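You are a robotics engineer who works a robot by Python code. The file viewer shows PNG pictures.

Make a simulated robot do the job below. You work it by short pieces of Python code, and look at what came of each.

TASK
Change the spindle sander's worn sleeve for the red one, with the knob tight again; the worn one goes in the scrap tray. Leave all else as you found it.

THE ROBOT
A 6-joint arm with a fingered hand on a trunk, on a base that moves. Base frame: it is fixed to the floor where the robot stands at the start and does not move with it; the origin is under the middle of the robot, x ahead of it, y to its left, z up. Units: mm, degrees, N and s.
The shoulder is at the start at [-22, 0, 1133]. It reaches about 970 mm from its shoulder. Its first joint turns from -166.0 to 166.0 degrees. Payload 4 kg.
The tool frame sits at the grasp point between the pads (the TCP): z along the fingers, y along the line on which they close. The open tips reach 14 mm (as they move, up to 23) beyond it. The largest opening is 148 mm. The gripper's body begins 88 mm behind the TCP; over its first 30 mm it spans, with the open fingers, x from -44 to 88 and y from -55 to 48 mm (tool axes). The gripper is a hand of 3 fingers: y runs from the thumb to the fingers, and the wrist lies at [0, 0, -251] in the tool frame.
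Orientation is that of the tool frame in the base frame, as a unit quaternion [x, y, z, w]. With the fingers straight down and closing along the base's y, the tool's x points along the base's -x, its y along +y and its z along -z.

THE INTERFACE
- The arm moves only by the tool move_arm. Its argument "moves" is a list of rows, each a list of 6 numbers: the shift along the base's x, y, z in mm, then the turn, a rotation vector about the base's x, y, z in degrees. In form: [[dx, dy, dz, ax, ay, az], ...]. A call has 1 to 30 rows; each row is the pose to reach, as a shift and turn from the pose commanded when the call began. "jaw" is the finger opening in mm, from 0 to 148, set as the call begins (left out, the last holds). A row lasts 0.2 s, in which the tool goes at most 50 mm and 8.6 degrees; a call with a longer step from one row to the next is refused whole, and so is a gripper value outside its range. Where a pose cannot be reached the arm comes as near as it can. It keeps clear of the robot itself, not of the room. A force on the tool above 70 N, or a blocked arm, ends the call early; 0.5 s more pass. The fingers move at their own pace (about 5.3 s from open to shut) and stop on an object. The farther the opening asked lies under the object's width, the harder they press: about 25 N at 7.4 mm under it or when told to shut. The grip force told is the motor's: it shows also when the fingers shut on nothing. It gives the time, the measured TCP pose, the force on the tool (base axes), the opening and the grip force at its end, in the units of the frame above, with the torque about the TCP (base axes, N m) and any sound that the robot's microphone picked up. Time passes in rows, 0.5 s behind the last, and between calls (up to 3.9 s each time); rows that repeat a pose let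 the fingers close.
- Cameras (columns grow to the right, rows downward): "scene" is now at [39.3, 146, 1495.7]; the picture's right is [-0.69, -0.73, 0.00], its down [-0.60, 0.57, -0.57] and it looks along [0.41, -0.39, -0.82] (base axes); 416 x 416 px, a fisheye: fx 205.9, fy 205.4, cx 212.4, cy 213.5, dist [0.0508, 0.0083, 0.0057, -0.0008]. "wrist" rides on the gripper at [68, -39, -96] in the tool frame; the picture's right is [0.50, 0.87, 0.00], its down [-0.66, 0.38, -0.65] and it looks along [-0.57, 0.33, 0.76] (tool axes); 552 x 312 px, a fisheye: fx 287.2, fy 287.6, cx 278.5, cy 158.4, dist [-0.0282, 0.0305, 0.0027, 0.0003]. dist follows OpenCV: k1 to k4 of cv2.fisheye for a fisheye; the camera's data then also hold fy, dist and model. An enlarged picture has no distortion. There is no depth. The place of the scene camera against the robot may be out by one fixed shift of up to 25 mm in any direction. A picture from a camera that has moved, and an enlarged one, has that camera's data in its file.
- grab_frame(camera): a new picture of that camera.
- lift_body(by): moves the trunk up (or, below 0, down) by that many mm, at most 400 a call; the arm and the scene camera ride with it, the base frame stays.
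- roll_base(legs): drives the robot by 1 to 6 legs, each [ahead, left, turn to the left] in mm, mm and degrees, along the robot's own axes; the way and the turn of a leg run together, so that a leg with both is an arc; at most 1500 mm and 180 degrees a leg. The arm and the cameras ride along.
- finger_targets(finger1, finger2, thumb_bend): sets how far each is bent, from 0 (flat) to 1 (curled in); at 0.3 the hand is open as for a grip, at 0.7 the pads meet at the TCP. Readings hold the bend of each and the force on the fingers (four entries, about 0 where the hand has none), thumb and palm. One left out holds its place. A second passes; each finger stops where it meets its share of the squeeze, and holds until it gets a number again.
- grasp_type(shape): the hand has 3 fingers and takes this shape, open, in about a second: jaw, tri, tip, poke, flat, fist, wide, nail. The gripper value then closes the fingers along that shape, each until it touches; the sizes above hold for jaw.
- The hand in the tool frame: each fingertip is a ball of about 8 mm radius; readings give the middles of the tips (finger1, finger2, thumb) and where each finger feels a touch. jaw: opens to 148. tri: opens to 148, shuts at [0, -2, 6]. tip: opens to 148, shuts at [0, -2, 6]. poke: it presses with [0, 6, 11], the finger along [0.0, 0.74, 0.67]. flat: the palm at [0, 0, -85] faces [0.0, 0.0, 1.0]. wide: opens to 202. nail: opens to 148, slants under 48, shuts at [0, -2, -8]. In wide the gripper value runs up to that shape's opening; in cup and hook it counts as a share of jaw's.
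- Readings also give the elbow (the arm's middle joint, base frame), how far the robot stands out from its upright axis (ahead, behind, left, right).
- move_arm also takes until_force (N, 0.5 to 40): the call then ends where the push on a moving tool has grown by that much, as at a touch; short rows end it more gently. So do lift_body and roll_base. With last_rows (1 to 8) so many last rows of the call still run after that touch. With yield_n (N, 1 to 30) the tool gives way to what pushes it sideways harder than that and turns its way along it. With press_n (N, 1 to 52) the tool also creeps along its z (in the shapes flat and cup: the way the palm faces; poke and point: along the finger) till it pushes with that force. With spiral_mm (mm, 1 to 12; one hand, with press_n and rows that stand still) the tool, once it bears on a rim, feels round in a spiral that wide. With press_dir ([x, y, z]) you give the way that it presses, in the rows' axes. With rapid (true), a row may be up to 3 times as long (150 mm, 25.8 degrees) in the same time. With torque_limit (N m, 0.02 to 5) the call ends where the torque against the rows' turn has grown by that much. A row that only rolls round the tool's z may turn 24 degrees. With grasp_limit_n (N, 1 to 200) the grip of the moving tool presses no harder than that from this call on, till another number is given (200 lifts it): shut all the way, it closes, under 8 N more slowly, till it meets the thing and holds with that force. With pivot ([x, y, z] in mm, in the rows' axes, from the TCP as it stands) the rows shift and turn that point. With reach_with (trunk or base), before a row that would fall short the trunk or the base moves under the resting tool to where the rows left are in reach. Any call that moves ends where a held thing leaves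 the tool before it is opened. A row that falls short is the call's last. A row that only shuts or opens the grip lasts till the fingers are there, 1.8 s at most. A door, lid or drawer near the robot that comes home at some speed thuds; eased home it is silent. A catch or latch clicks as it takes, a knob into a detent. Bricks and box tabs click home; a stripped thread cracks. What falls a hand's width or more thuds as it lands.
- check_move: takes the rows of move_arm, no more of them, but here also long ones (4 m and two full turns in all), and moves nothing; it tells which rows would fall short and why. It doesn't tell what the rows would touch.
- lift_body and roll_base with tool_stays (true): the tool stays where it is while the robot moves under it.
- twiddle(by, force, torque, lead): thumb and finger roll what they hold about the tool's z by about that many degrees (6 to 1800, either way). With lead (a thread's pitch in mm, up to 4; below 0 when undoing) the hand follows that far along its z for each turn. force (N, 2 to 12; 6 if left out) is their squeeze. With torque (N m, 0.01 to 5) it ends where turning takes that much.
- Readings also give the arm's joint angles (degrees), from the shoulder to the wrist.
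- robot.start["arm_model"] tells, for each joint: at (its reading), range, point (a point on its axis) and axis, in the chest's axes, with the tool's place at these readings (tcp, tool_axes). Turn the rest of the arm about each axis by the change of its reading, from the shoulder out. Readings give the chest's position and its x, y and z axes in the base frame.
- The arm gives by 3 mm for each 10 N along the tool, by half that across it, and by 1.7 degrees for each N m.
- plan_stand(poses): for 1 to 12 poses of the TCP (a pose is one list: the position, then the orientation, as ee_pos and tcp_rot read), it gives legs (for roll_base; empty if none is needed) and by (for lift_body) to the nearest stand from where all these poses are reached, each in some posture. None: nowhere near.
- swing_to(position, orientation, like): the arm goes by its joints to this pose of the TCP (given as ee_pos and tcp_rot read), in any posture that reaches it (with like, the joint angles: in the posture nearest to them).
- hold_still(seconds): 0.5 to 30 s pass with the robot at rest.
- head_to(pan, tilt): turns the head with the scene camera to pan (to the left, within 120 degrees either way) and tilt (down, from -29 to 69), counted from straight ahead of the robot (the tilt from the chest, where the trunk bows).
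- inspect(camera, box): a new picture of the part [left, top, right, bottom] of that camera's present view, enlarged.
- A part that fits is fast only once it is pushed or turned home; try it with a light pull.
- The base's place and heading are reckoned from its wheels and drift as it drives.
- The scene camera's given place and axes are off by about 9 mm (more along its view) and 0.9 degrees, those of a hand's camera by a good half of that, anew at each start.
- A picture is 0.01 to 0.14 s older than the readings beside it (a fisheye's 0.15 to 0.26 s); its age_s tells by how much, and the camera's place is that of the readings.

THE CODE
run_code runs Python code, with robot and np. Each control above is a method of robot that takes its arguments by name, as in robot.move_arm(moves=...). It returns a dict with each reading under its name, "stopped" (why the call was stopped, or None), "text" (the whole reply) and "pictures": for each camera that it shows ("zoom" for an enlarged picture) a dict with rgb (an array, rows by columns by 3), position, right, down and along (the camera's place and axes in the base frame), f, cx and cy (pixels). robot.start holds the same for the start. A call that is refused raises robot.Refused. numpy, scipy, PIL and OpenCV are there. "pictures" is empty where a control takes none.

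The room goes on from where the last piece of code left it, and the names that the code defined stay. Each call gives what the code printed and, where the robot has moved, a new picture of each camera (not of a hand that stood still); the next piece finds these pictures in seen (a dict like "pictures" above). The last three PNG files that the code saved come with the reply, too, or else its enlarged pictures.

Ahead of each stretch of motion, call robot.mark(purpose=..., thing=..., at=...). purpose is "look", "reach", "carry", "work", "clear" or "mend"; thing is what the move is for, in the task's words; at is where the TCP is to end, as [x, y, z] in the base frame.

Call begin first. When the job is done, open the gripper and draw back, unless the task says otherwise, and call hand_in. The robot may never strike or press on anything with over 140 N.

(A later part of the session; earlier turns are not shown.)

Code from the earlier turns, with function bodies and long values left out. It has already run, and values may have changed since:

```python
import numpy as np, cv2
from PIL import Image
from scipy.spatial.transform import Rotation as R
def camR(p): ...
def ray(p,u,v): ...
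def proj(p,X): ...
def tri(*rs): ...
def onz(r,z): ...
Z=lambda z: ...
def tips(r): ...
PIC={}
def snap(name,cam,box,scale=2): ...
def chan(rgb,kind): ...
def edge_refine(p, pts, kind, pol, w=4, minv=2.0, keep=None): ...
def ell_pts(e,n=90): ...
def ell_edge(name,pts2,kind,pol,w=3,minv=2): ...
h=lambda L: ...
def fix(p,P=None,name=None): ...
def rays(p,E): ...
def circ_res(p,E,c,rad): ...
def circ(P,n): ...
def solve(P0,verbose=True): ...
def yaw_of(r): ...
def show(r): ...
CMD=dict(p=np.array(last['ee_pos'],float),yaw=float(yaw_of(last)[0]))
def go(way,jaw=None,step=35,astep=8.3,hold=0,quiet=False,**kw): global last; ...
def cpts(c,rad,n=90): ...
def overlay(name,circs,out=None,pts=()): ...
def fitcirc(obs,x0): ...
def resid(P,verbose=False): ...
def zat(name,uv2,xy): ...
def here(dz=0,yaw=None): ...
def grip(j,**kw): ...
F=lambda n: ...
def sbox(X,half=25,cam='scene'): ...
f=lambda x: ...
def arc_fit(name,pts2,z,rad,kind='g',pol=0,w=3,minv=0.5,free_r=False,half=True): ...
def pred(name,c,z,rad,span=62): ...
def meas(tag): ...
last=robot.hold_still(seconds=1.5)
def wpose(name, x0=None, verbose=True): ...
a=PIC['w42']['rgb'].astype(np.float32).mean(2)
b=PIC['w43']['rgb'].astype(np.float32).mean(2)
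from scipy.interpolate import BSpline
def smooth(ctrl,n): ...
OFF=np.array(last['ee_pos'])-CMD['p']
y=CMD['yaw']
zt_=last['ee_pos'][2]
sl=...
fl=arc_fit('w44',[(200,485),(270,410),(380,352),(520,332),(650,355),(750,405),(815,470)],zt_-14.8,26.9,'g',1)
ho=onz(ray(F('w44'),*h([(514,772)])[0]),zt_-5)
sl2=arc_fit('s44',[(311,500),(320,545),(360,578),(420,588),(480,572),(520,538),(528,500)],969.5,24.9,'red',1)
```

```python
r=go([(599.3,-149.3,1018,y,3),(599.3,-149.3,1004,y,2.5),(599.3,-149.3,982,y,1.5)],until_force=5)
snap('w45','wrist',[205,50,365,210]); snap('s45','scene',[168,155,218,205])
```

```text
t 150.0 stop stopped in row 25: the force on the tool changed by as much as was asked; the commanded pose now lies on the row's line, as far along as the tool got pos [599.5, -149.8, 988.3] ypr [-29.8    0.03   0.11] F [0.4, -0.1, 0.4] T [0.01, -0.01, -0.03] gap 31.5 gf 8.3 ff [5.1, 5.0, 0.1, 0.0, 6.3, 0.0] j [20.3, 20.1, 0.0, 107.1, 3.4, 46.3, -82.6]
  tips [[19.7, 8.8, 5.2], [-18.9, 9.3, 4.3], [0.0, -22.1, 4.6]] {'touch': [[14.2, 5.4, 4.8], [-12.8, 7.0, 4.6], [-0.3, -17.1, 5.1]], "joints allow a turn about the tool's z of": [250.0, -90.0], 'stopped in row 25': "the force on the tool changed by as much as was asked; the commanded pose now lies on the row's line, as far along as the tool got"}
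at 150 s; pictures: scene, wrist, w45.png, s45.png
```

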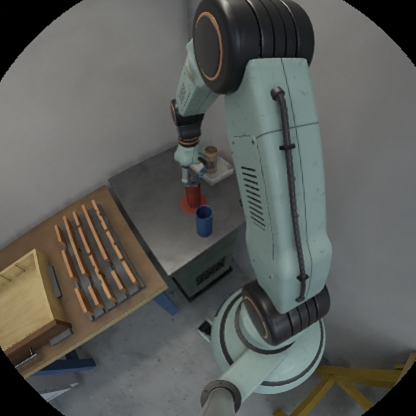

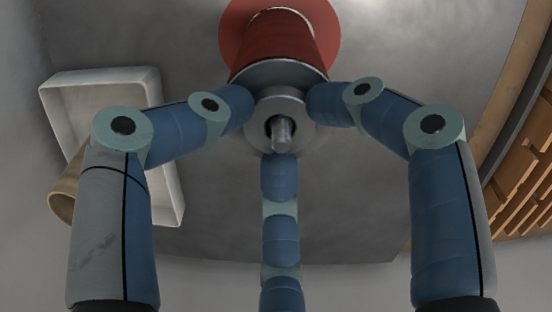

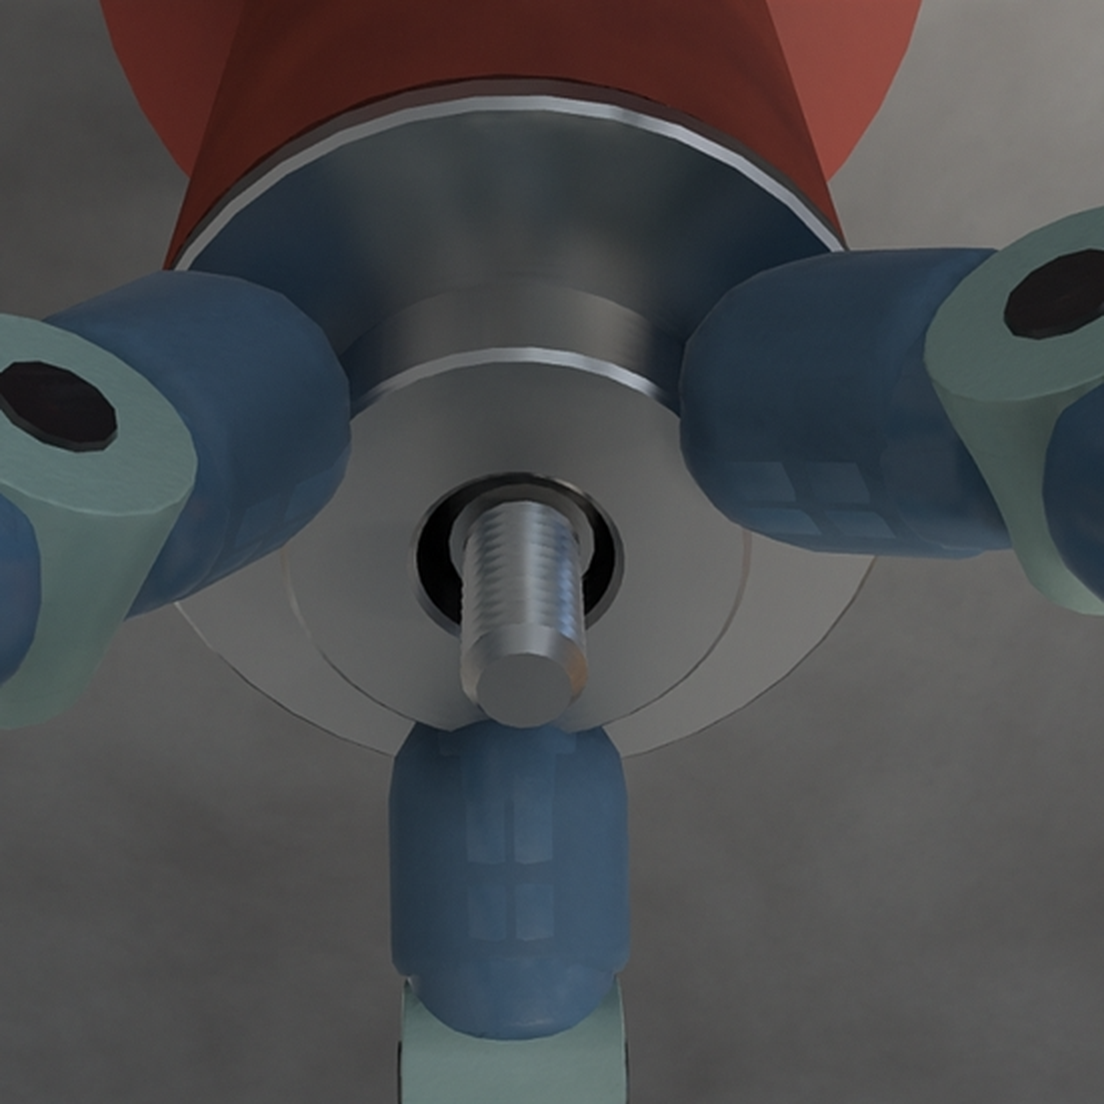

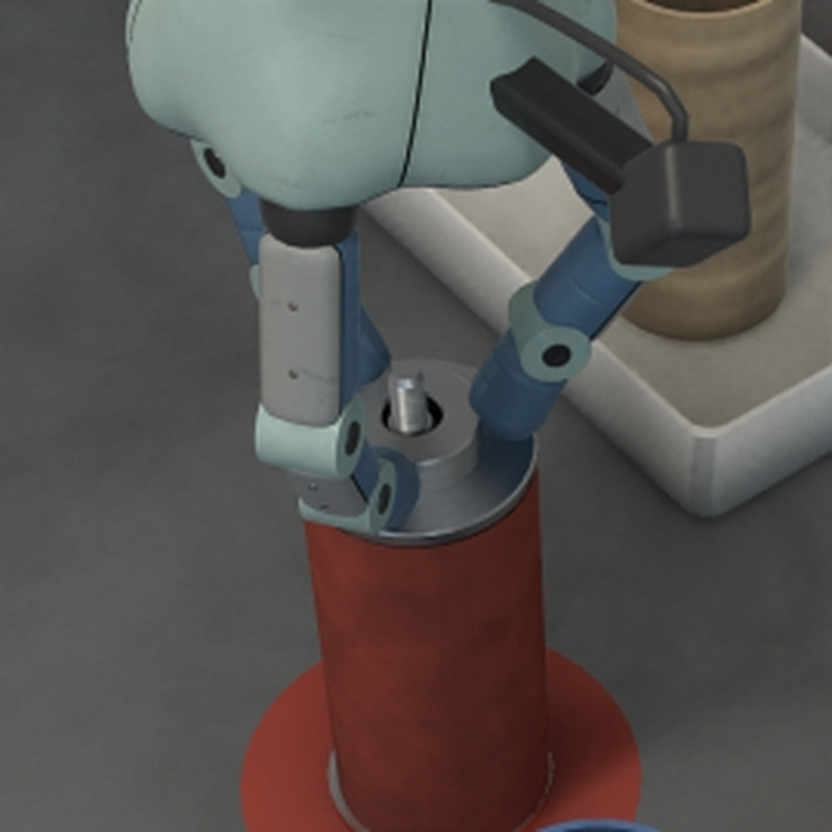

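```python
robot.mark(purpose='clear',thing='washer',at=[599.5,-150,1020])
grip(58,quiet=True,grasp_limit_n=200)
r=go([(599.5,-149.8,1020,-30,11)])
snap('w46','wrist',[205,20,365,180],1)
robot.mark(purpose='reach',thing='knob',at=[456.6,-288.7,875.3])
r=go(smooth([(590,-159,1036,-30),(520,-227,1036,-30),(456.4,-289,985,-30),(456.4,-289,920,-30)],12))
snap('w47','wrist',[215,20,355,160],1); snap('s47','scene',[168,160,218,210])
```

```text
t 152.1 stop None pos [600.9, -148.6, 1018.3] ypr [-29.8    0.03   0.11] F [-0.5, 0.2, 0.0] T [-0.03, -0.01, 0.01] gap 57.1 gf 0.1 ff [0.0, 0.0, 0.1, 0.0, 0.0, 0.1] j [20.4, 17.3, 0.0, 105.5, 3.2, 50.7, -82.4]
  tips [[31.3, 17.7, 6.5], [-31.8, 17.5, 6.0], [-0.2, -35.9, 5.8]] {"joints allow a turn about the tool's z of": [250.0, -90.0]}
t 155.0 stop None pos [457.7, -287.7, 919.1] ypr [-29.8    0.03   0.11] F [0.0, 0.3, 0.1] T [-0.02, 0.0, -0.01] gap 57.1 gf 0.0 ff [0.1, 0.0, 0.0, 0.0, 0.0, 0.0] j [44.8, 23.7, 0.0, 119.2, 9.3, 32.4, -112.6]
  tips [[31.3, 17.7, 6.5], [-31.8, 17.5, 6.0], [-0.2, -35.9, 5.8]] {"joints allow a turn about the tool's z of": [280.0, -60.0]}
at 155 s; pictures: scene, wrist, w46.png, w47.png, s47.png
```

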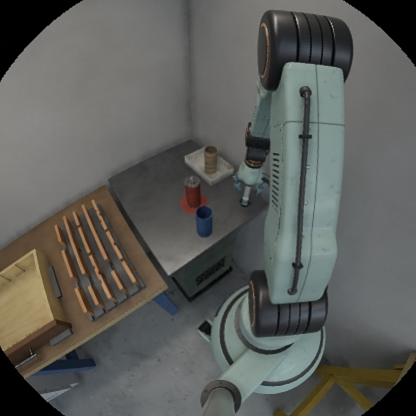

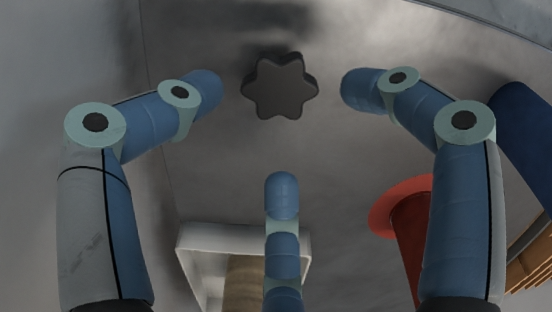

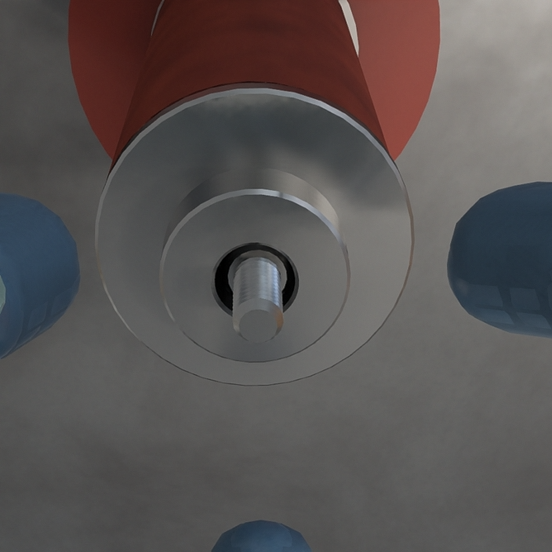

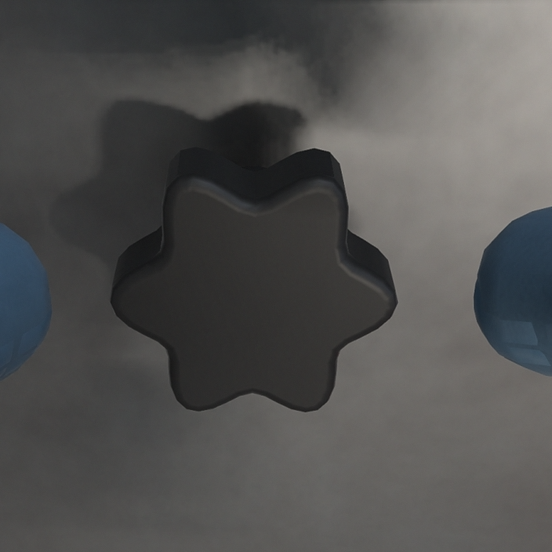

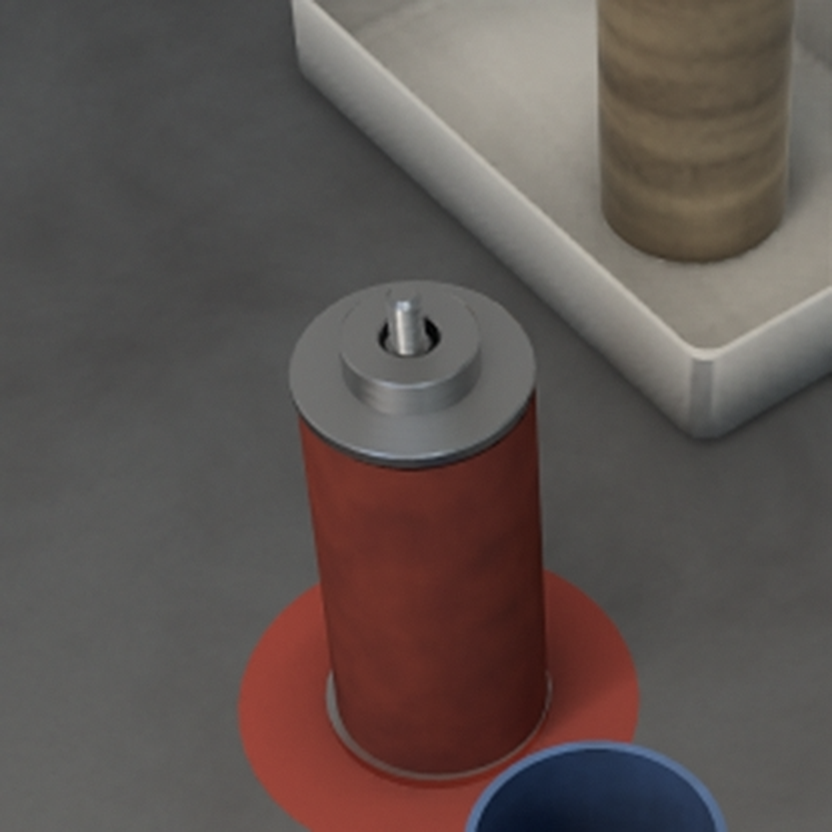

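```python
r=go([(456.3,-289.9,890,-30,12),(456.3,-289.9,875.6,-30,6)])
snap('w48','wrist',[200,60,360,220],1)
r=grip(22)
ff=r['finger forces']; assert min(ff[0],ff[1],ff[4])>3
snap('w49','wrist',[200,60,360,220],1)
robot.mark(purpose='carry',thing='knob',at=[599.7,-150,1015])
r=go([here(12)+(6,)]+[(457,-289,920,-28,18),(475,-272,985,-12,26),(530,-218,1045,15,26),(585,-165,1056,41,24),(599.6,-150,1046,48,10)],hold=1)
snap('w50','wrist',[215,0,355,140]); snap('w50b','wrist',[200,60,360,220],1); snap('s50','scene',[168,150,218,200])
```

```text
t 156.6 stop None pos [456.6, -291.1, 874.0] ypr [-29.8    0.03   0.11] F [0.0, 0.4, -0.9] T [-0.03, -0.01, -0.01] gap 57.1 gf 0.0 ff [0.0, 0.0, 0.0, 0.0, 0.0, 0.0] j [44.6, 29.7, 0.0, 119.4, 11.2, 26.4, -114.6]
  tips [[31.3, 17.7, 6.5], [-31.8, 17.5, 6.0], [-0.2, -35.9, 5.8]] {"joints allow a turn about the tool's z of": [280.0, -60.0]}
t 157.9 stop None pos [456.5, -291.0, 874.0] ypr [-29.8    0.03   0.11] F [-0.3, -0.2, -0.6] T [0.01, 0.0, -0.03] gap 32.5 gf 19.9 ff [17.1, 16.7, 0.1, 0.0, 16.4, 0.0] j [44.6, 29.7, 0.0, 119.4, 11.2, 26.4, -114.6]
  tips [[20.8, 12.7, 5.6], [-22.1, 12.2, 6.3], [0.1, -22.3, 4.8]] {'mean force': [0.05, 0.06, 0.19], 'touch': [[16.8, 10.6, 6.8], [-18.0, 9.5, 5.7], [-0.3, -18.1, 4.8]], "joints allow a turn about the tool's z of": [280.0, -60.0]}
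t 161.9 stop None pos [600.9, -150.0, 1044.0] ypr [47.8   0.15 -0.06] F [0.2, 0.3, 0.3] T [0.01, 0.0, 0.03] gap 33.0 gf 24.5 ff [23.1, 22.9, 0.0, 0.0, 22.4, 0.1] j [20.6, 15.3, 0.0, 103.8, 3.0, 54.3, -159.9]
  tips [[20.8, 12.7, 5.6], [-22.2, 11.9, 4.9], [0.1, -22.3, 4.8]] {'touch': [[17.1, 10.3, 5.3], [-18.0, 10.2, 5.0], [0.1, -17.0, 4.6]], "joints allow a turn about the tool's z of": [330.0, -10.0]}
at 162 s; pictures: scene, wrist, w50.png, w50b.png, s50.png
```

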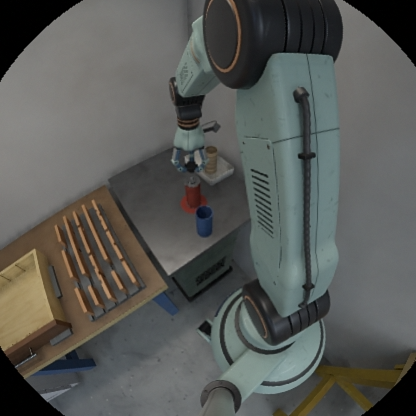

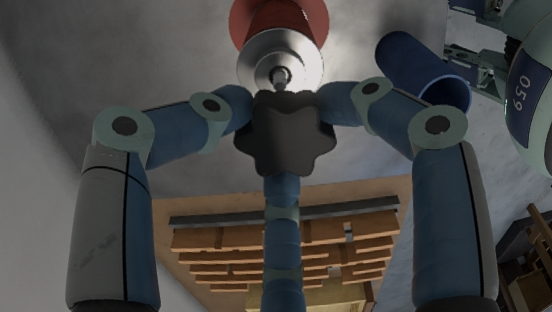

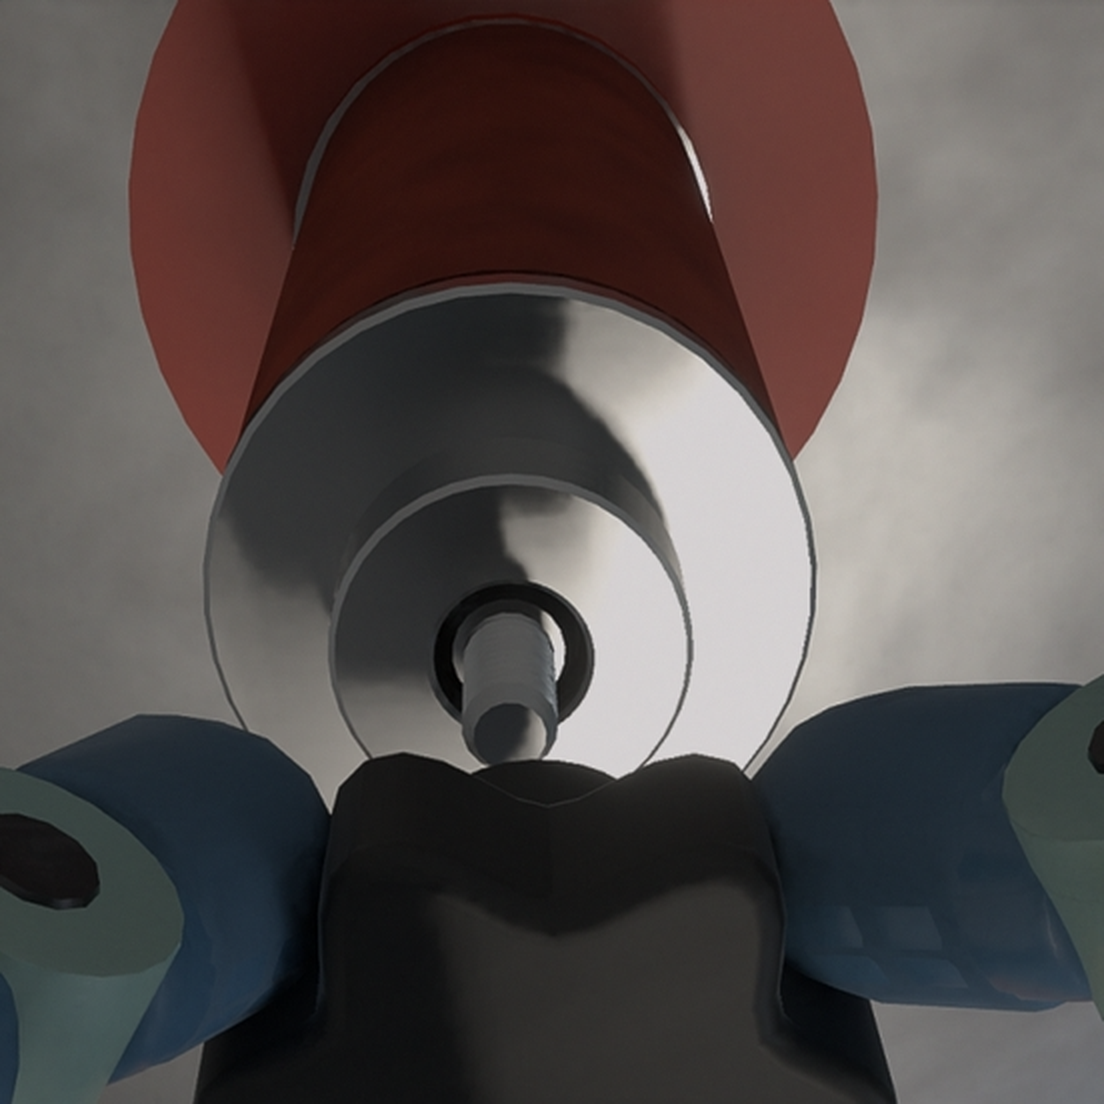

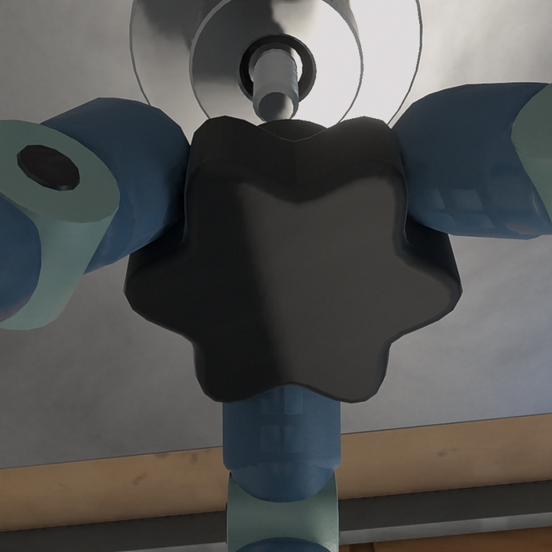

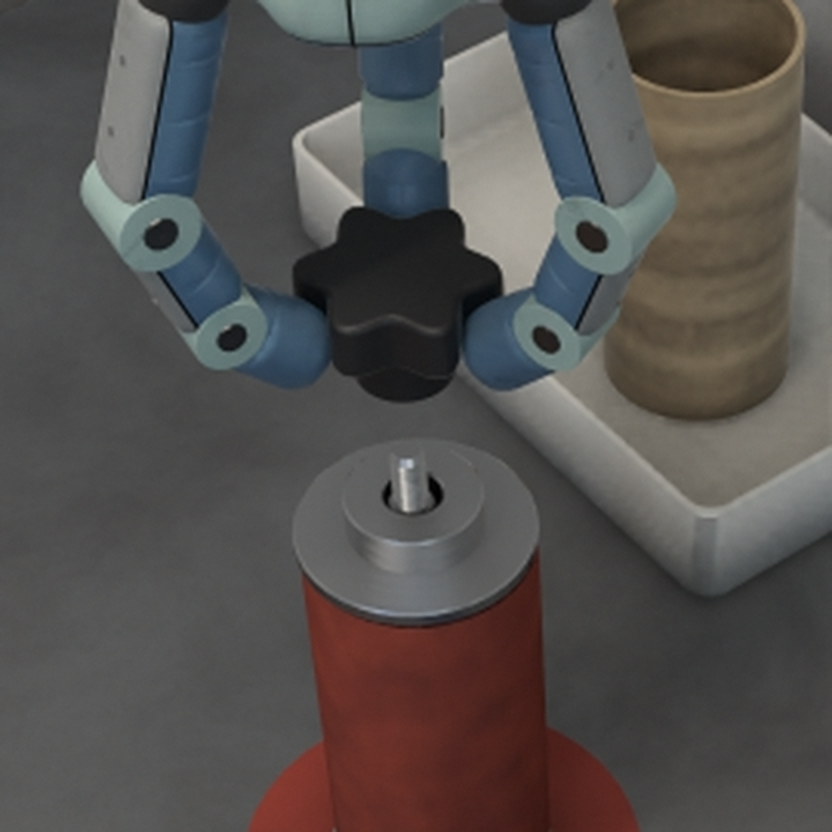

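```python
g=lambda n:np.clip(255*(PIC[n]['rgb']/255.)**0.6,0,255).astype(np.uint8)
Image.fromarray(np.vstack([np.hstack([g('w48'),g('w49')]),np.hstack([g('w50b'),g('w13')])])).save('cmp.png')
def knob_top(name,l,r_):
    p=F(name); o,d1=ray(p,*l); _,d2=ray(p,*r_); a=d1/-d1[2]; b=d2/-d2[2]; t=2*21.3/np.linalg.norm(a-b); return o+t*(a+b)/2
kt=knob_top('w50b',(124,292),(462,292)); print(kt,kt-PIC['w50b']['ee'])
k0=knob_top('w13',(119,272),(451,272)); print(k0-PIC['w13']['ee'])
st=onz(ray(F('w50'),*h([(510,736)])[0]),997); print('stud',st,onz(ray(F('w50'),*h([(510,650)])[0]),983.3))
bs=arc_fit('w50',[(336,650),(375,548),(440,498),(510,484),(590,502),(655,555),(687,650),(660,745)],983.3,15.0,'g',0,w=1.5)
hub=arc_fit('w50',[(475,771),(505,763),(545,759),(585,765),(615,776)],kt[2]-27.5,10,'g',0)
hub0=arc_fit('w12',[(465,738),(495,730),(530,727),(565,731),(593,741)],PIC['w12']['ee'][2]+(k0-PIC['w13']['ee'])[2]-27.5,10,'g',0)
print(hub-st[:2],kt[:2]-st[:2],'old',hub0-onz(ray(F('w12'),*h([(518,667)])[0]),997)[:2], knob_top('w12',*h([(181,1078),(877,1078)]))[:2]-hub0)
```

```text
[ 598.67 -149.15 1048.7 ] [-2.23  0.85  4.7 ]
[ 0.05 -0.5   0.36]
stud [ 600.73 -149.12  997.  ] [ 600.42 -150.25  983.3 ]
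w50 z 983.3 -> [ 600.51 -149.35] 125 mad 0.03
w50 z 1021.196224134568 -> [ 598.85 -149.04] 37 mad 0.02
w12 z 1030.8637863502777 -> [ 598.85 -150.15] 35 mad 0.02
[-1.87  0.08] [-2.06 -0.03] old [-0.62 -1.09] [-0.18 -0.52]
at 162 s; pictures: cmp.png
```

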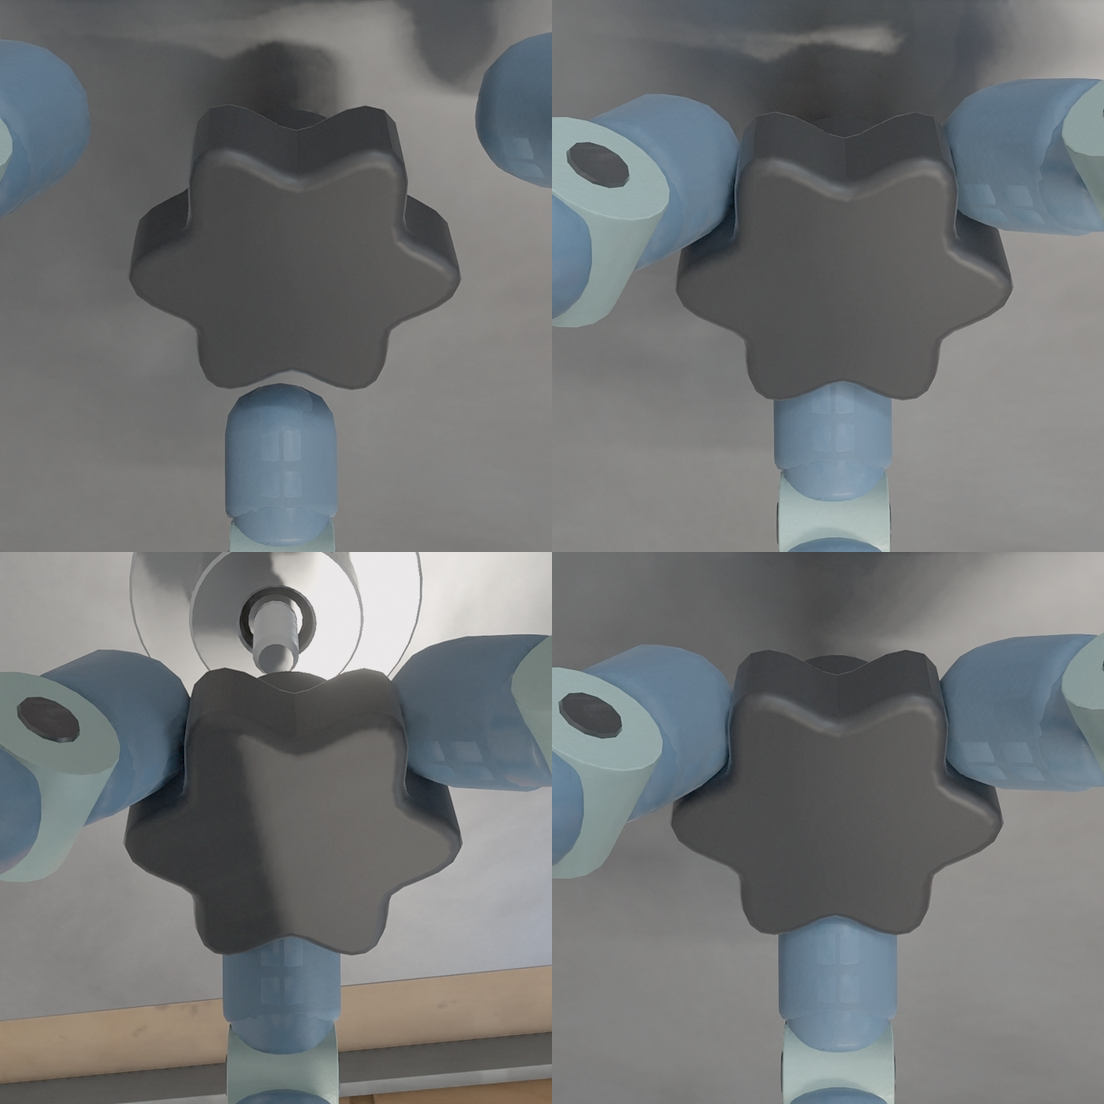

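```python
KREL=np.r_[hub,kt[2]-27.5]-PIC['w50']['ee']; print(KREL)
r=go([(601.4,-150.1,1025,48,5)],hold=1)
snap('w51','wrist',[215,10,355,150]); snap('s51','scene',[168,155,218,205])
ee=np.array(last['ee_pos'])
b2=arc_fit('w51',pred('w51',ee[:2]+KREL[:2],983.3,15.0,70),983.3,15.0,'g',0,w=8,half=False)
print('knob - stud',ee[:2]+KREL[:2]-(b2+[.2,.2]))
overlay('w51',[(np.r_[b2,983.3],15.0)])
```

```text
[ -2.05   0.96 -22.8 ]
t 163.2 stop None pos [602.9, -149.5, 1022.5] ypr [47.8  0.   0. ] F [-0.2, 0.1, -0.6] T [-0.07, -0.02, -0.02] gap 33.0 gf 24.8 ff [23.2, 22.9, 0.1, 0.0, 22.4, 0.1] j [20.5, 17.1, 0.0, 104.8, 3.2, 51.4, -160.0]
  tips [[20.8, 12.7, 5.6], [-22.2, 11.9, 4.9], [0.1, -22.3, 4.8]] {'touch': [[17.4, 10.1, 4.3], [-18.1, 9.7, 6.0], [-0.3, -16.8, 5.1]], "joints allow a turn about the tool's z of": [330.0, -10.0]}
w51 z 983.3 -> [ 600.81 -148.92] 62 mad 0.40
knob - stud [-0.16  0.18]
at 163 s; pictures: scene, wrist, s51.png, w51.png
```

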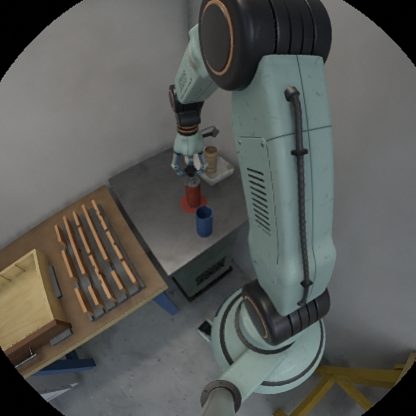

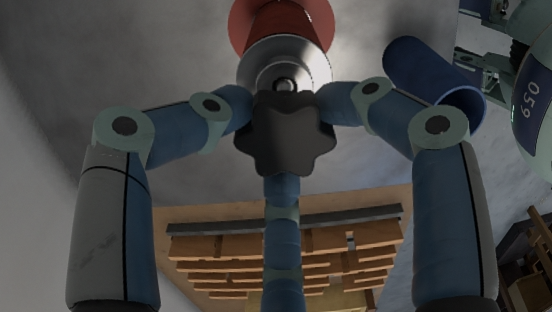

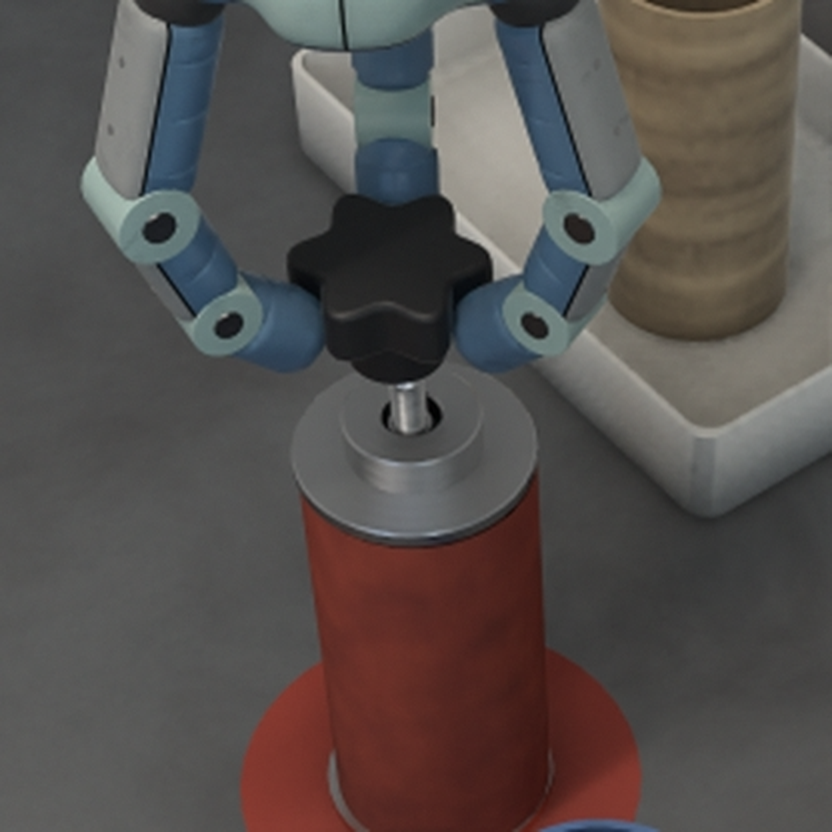

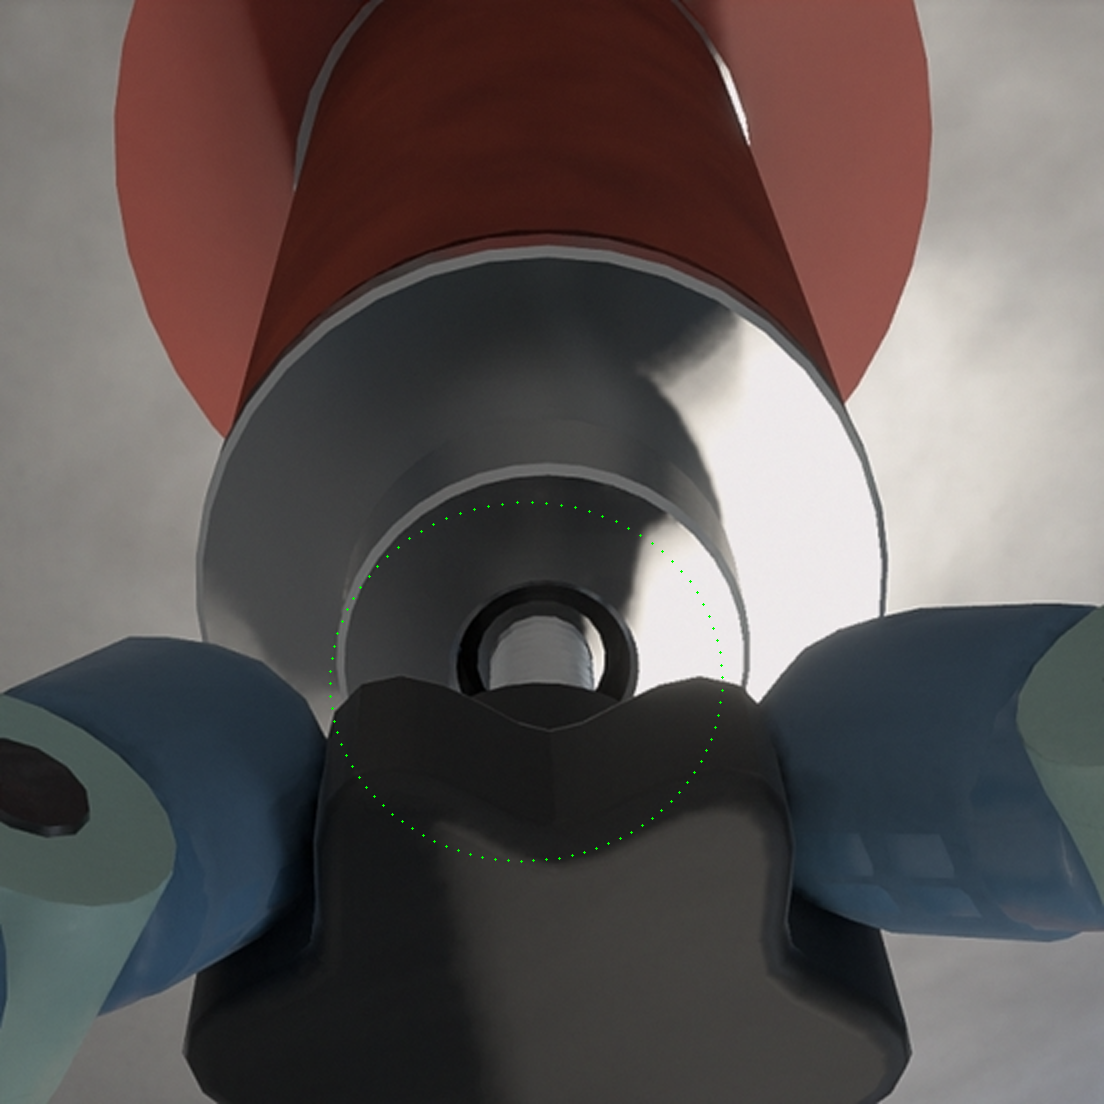

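```python
snap('w52','wrist',[215,10,355,150]); snap('s52','scene',[168,155,218,205])
for n in ('w51','w52'):
    bb=arc_fit(n,[(345,655),(375,560),(450,495),(545,476),(640,497),(715,565),(742,655)],983.3,15.0,'g',0,w=1.5,free_r=True)
    kk=knob_top(n,*h([(183,1053),(911,1053)])); print(kk, kk[:2]-bb[:2])
print(arc_fit('w50',[(336,650),(375,548),(440,498),(510,484),(590,502),(655,555),(687,650),(660,745)],983.3,15.0,'g',0,w=1.5,free_r=True))
```

```text
w51 z 983.3 -> [ 599.11 -150.41   15.14] 114 mad 0.01
[ 599.9  -149.77 1029.77] [0.79 0.64]
w52 z 983.3 -> [ 599.11 -150.41   15.14] 114 mad 0.01
[ 599.9  -149.77 1029.77] [0.79 0.64]
w50 z 983.3 -> [ 600.62 -149.22   15.14] 132 mad 0.01
[ 600.62 -149.22   15.14]
at 163 s; pictures: w52.png, s52.png
```

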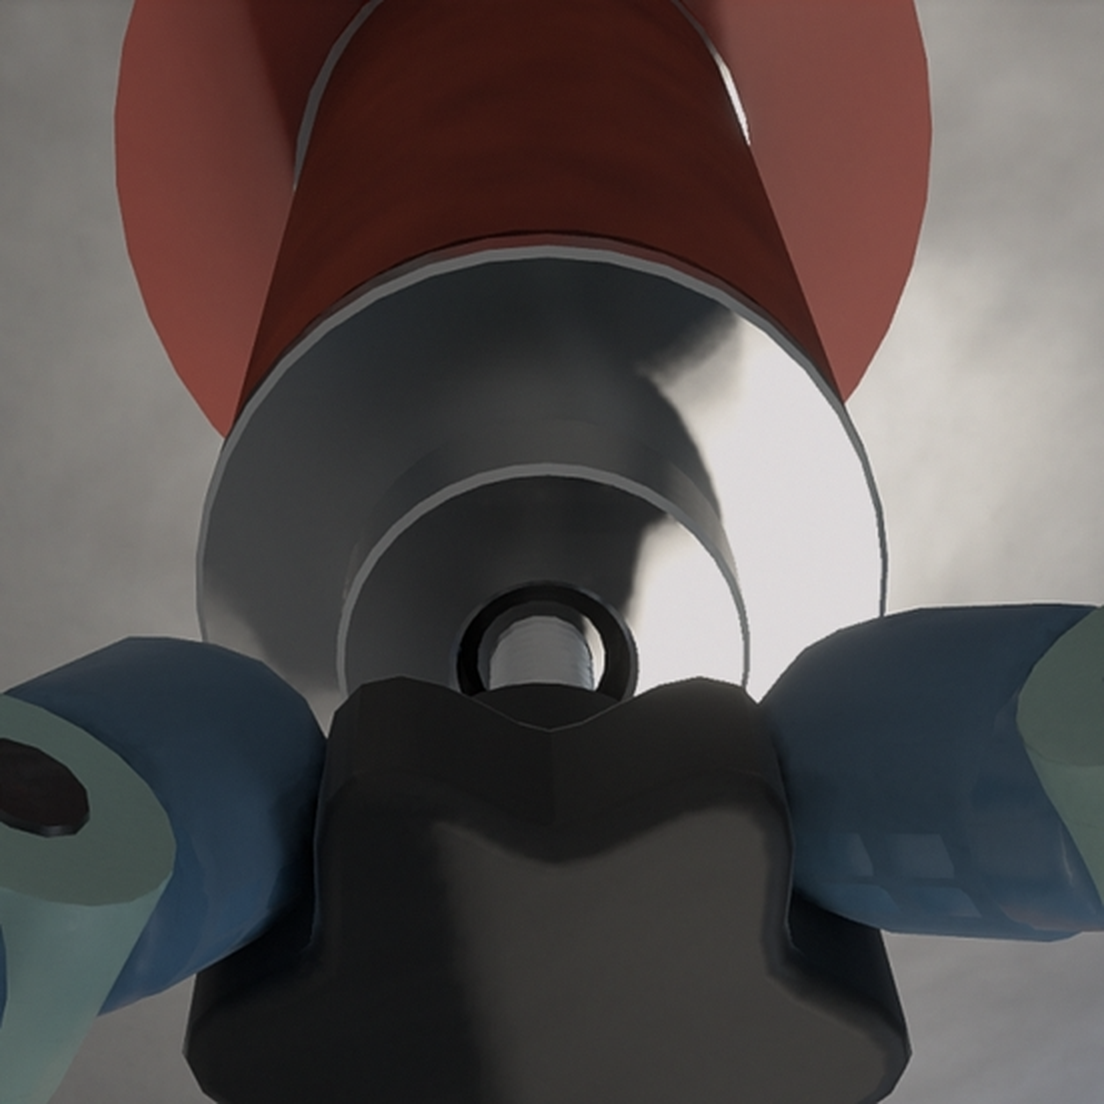

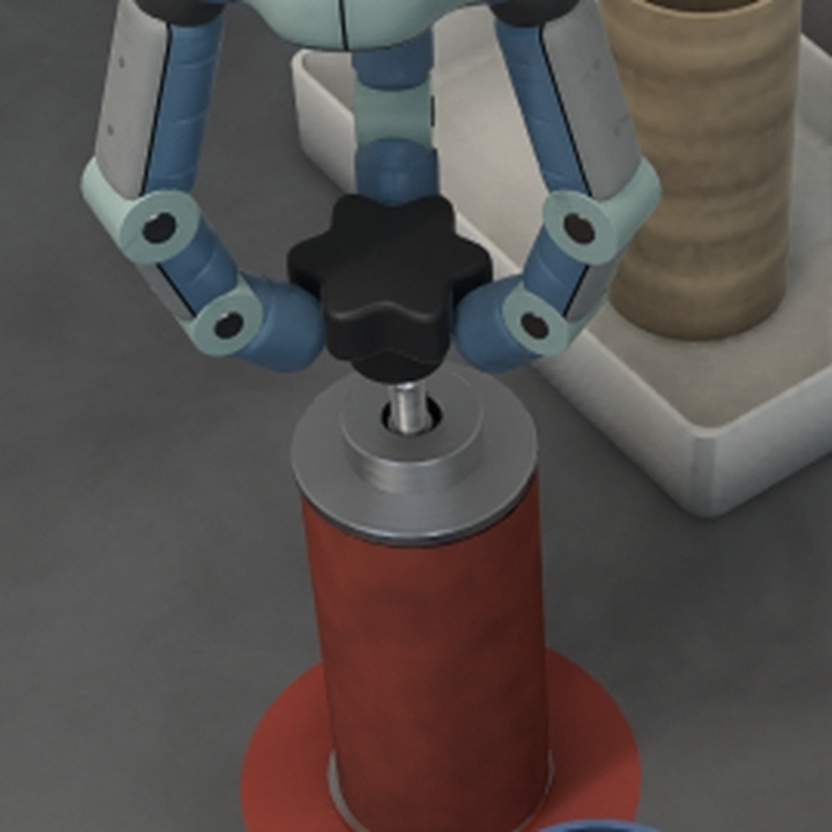

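```python
r=go([(600.5,-151.2,1023,48,1.5),(600.5,-151.2,1004,48,1.2)],until_force=4)
snap('w53','wrist',[215,10,355,150],1); snap('s53','scene',[168,155,218,205])
```

```text
t 166.1 stop stopped in row 12: the force on the tool changed by as much as was asked; the commanded pose now lies on the row's line, as far along as the tool got pos [600.5, -151.0, 1011.4] ypr [47.65  0.15 -0.06] F [0.8, -0.6, 0.3] T [-0.01, 0.01, 0.01] gap 33.0 gf 24.8 ff [24.0, 23.5, 0.0, 0.1, 23.6, 0.1] j [20.6, 18.1, 0.0, 105.7, 3.2, 49.6, -160.2]
  tips [[20.9, 12.1, 4.7], [-21.3, 13.8, 4.8], [0.1, -22.3, 4.8]] {'touch': [[17.2, 9.8, 5.2], [-16.6, 9.7, 5.1], [0.1, -17.3, 5.6]], "joints allow a turn about the tool's z of": [330.0, -10.0], 'stopped in row 12': "the force on the tool changed by as much as was asked; the commanded pose now lies on the row's line, as far along as the tool got"}
at 166 s; pictures: scene, wrist, w53.png, s53.png
```

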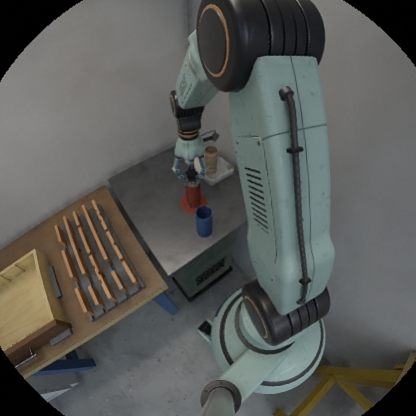

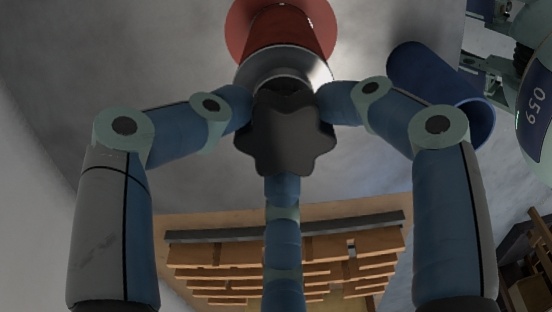

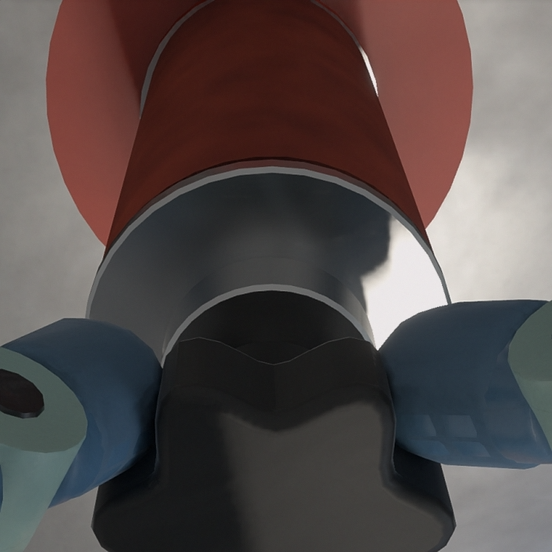

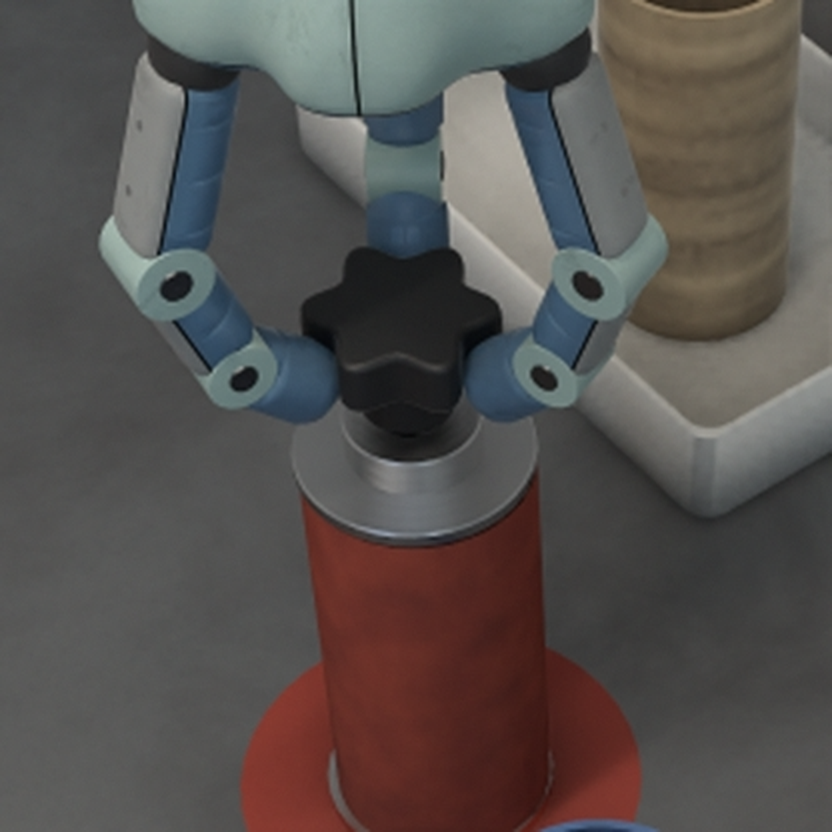

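```python
robot.mark(purpose='work',thing='knob',at=[600,-150,1008])
try:
    r=go([here(0,-252)],astep=15,press_n=4,torque_limit=0.5,pivot=[-1.0,0.5,0])
except robot.Refused as e:
    print('refused',e)
    r=go([here(0,-252)],astep=15,press_n=4,torque_limit=0.5)
snap('w54','wrist',[200,60,360,220],1); snap('s54','scene',[168,155,218,205])
if not r['stopped']:
    r=go([here(3.2)],hold=2)
    snap('s55','scene',[168,155,218,205])
```

```text
t 170.6 stop None pos [600.7, -148.6, 1009.0] ypr [107.98   0.03  -0.16] F [5.1, 1.8, 2.6] T [-0.03, -0.05, 0.04] gap 33.8 gf 25.4 ff [23.5, 25.0, 0.1, 0.0, 24.6, 0.0] j [20.5, 18.1, 0.0, 106.0, 3.4, 49.1, 139.5]
  tips [[20.2, 12.1, 4.6], [-22.1, 11.7, 4.6], [0.1, -22.3, 4.8]] {'touch': [[16.1, 10.0, 5.4], [-17.9, 10.4, 4.3], [0.9, -18.4, 5.2]], "joints allow a turn about the tool's z of": [30.0, -310.0]}
t 171.3 stop None pos [600.6, -148.6, 1009.4] ypr [107.98   0.09  -0.07] F [2.8, -0.2, -2.8] T [-0.02, -0.09, 0.02] gap 33.6 gf 25.1 ff [23.0, 23.8, 0.0, 0.0, 24.0, 0.0] j [20.5, 18.0, 0.0, 106.0, 3.4, 49.2, 139.5]
  tips [[20.9, 12.1, 5.7], [-22.1, 11.7, 4.6], [0.1, -22.3, 4.8]] {'mean force': [4.0, 0.31, -4.34], 'touch': [[17.0, 10.8, 4.4], [-19.0, 9.0, 5.1], [0.3, -18.0, 4.8]], "joints allow a turn about the tool's z of": [30.0, -310.0]}
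at 171 s; pictures: scene, wrist, w54.png, s54.png, s55.png
```

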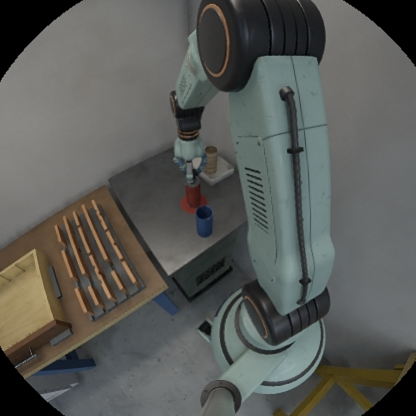

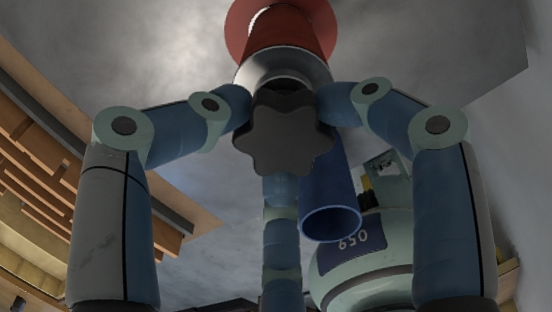

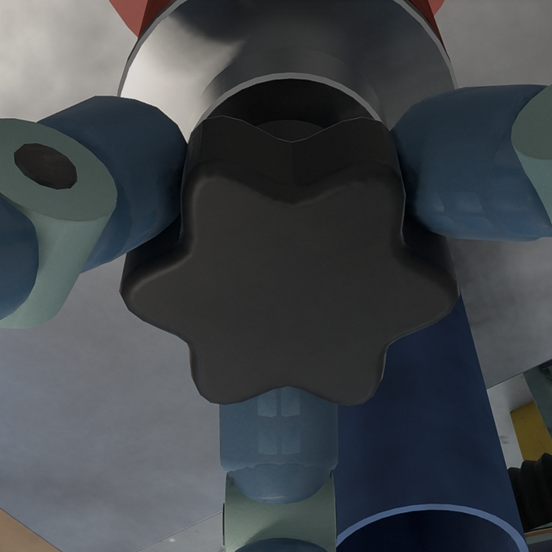

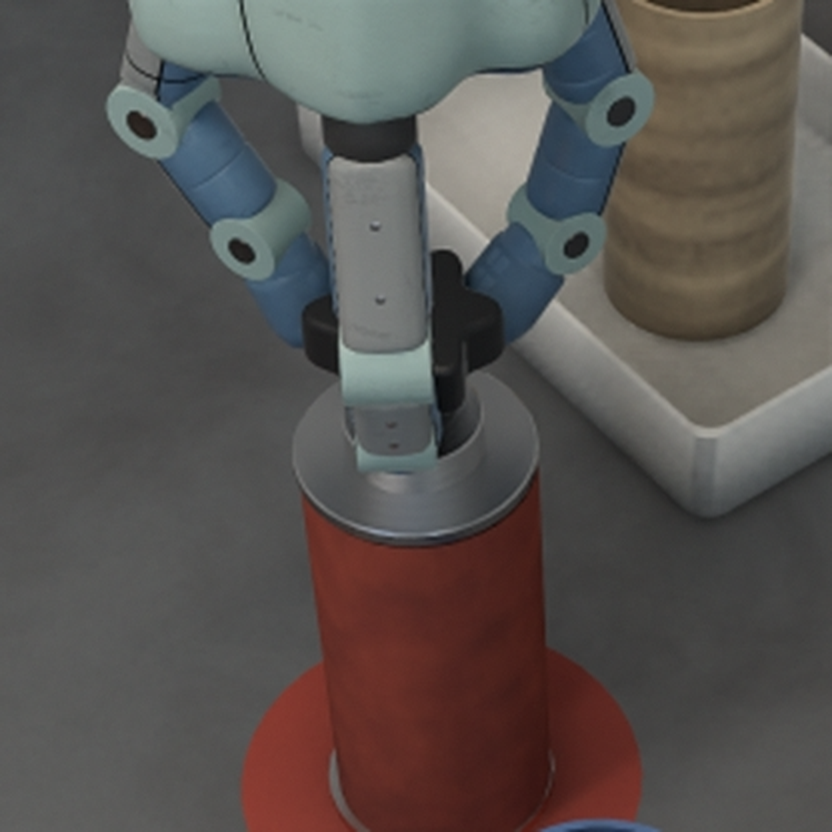

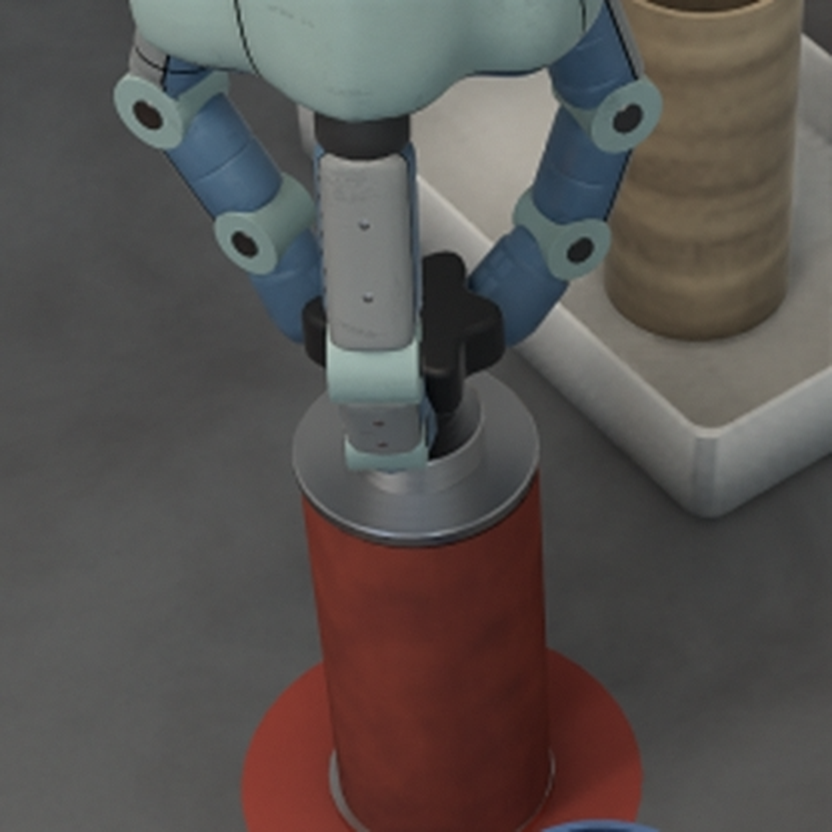

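```python
grip(56)
CMD['p']=np.array(last['ee_pos'],float)
r=go([here(0.5,48)],astep=23.5)
snap('w56','wrist',[200,60,360,220],1)
```

```text
t 172.9 stop None pos [600.4, -148.6, 1009.4] ypr [107.98   0.09  -0.07] F [-1.4, 0.1, 0.0] T [0.0, 0.01, 0.01] gap 57.2 gf 0.0 ff [0.0, 0.0, 0.1, 0.0, 0.0, 0.0] j [20.5, 18.1, 0.0, 105.9, 3.4, 49.3, 139.5]
  tips [[30.9, 17.3, 6.5], [-31.2, 18.2, 5.2], [0.0, -36.4, 6.5]] {'mean force': [0.64, 0.14, 0.22], "joints allow a turn about the tool's z of": [30.0, -310.0]}
t 176.0 stop None pos [599.8, -149.9, 1012.0] ypr [48.77  0.06  0.15] F [-1.0, -0.4, -1.0] T [0.0, -0.01, 0.0] gap 57.2 gf 0.1 ff [0.0, 0.0, 0.0, 0.0, 0.0, 0.1] j [20.5, 18.0, 0.0, 105.7, 3.3, 49.8, -161.1]
  tips [[30.9, 17.3, 6.5], [-31.2, 18.2, 5.2], [0.0, -36.4, 6.5]] {"joints allow a turn about the tool's z of": [330.0, -10.0]}
at 176 s; pictures: scene, wrist, w56.png
```

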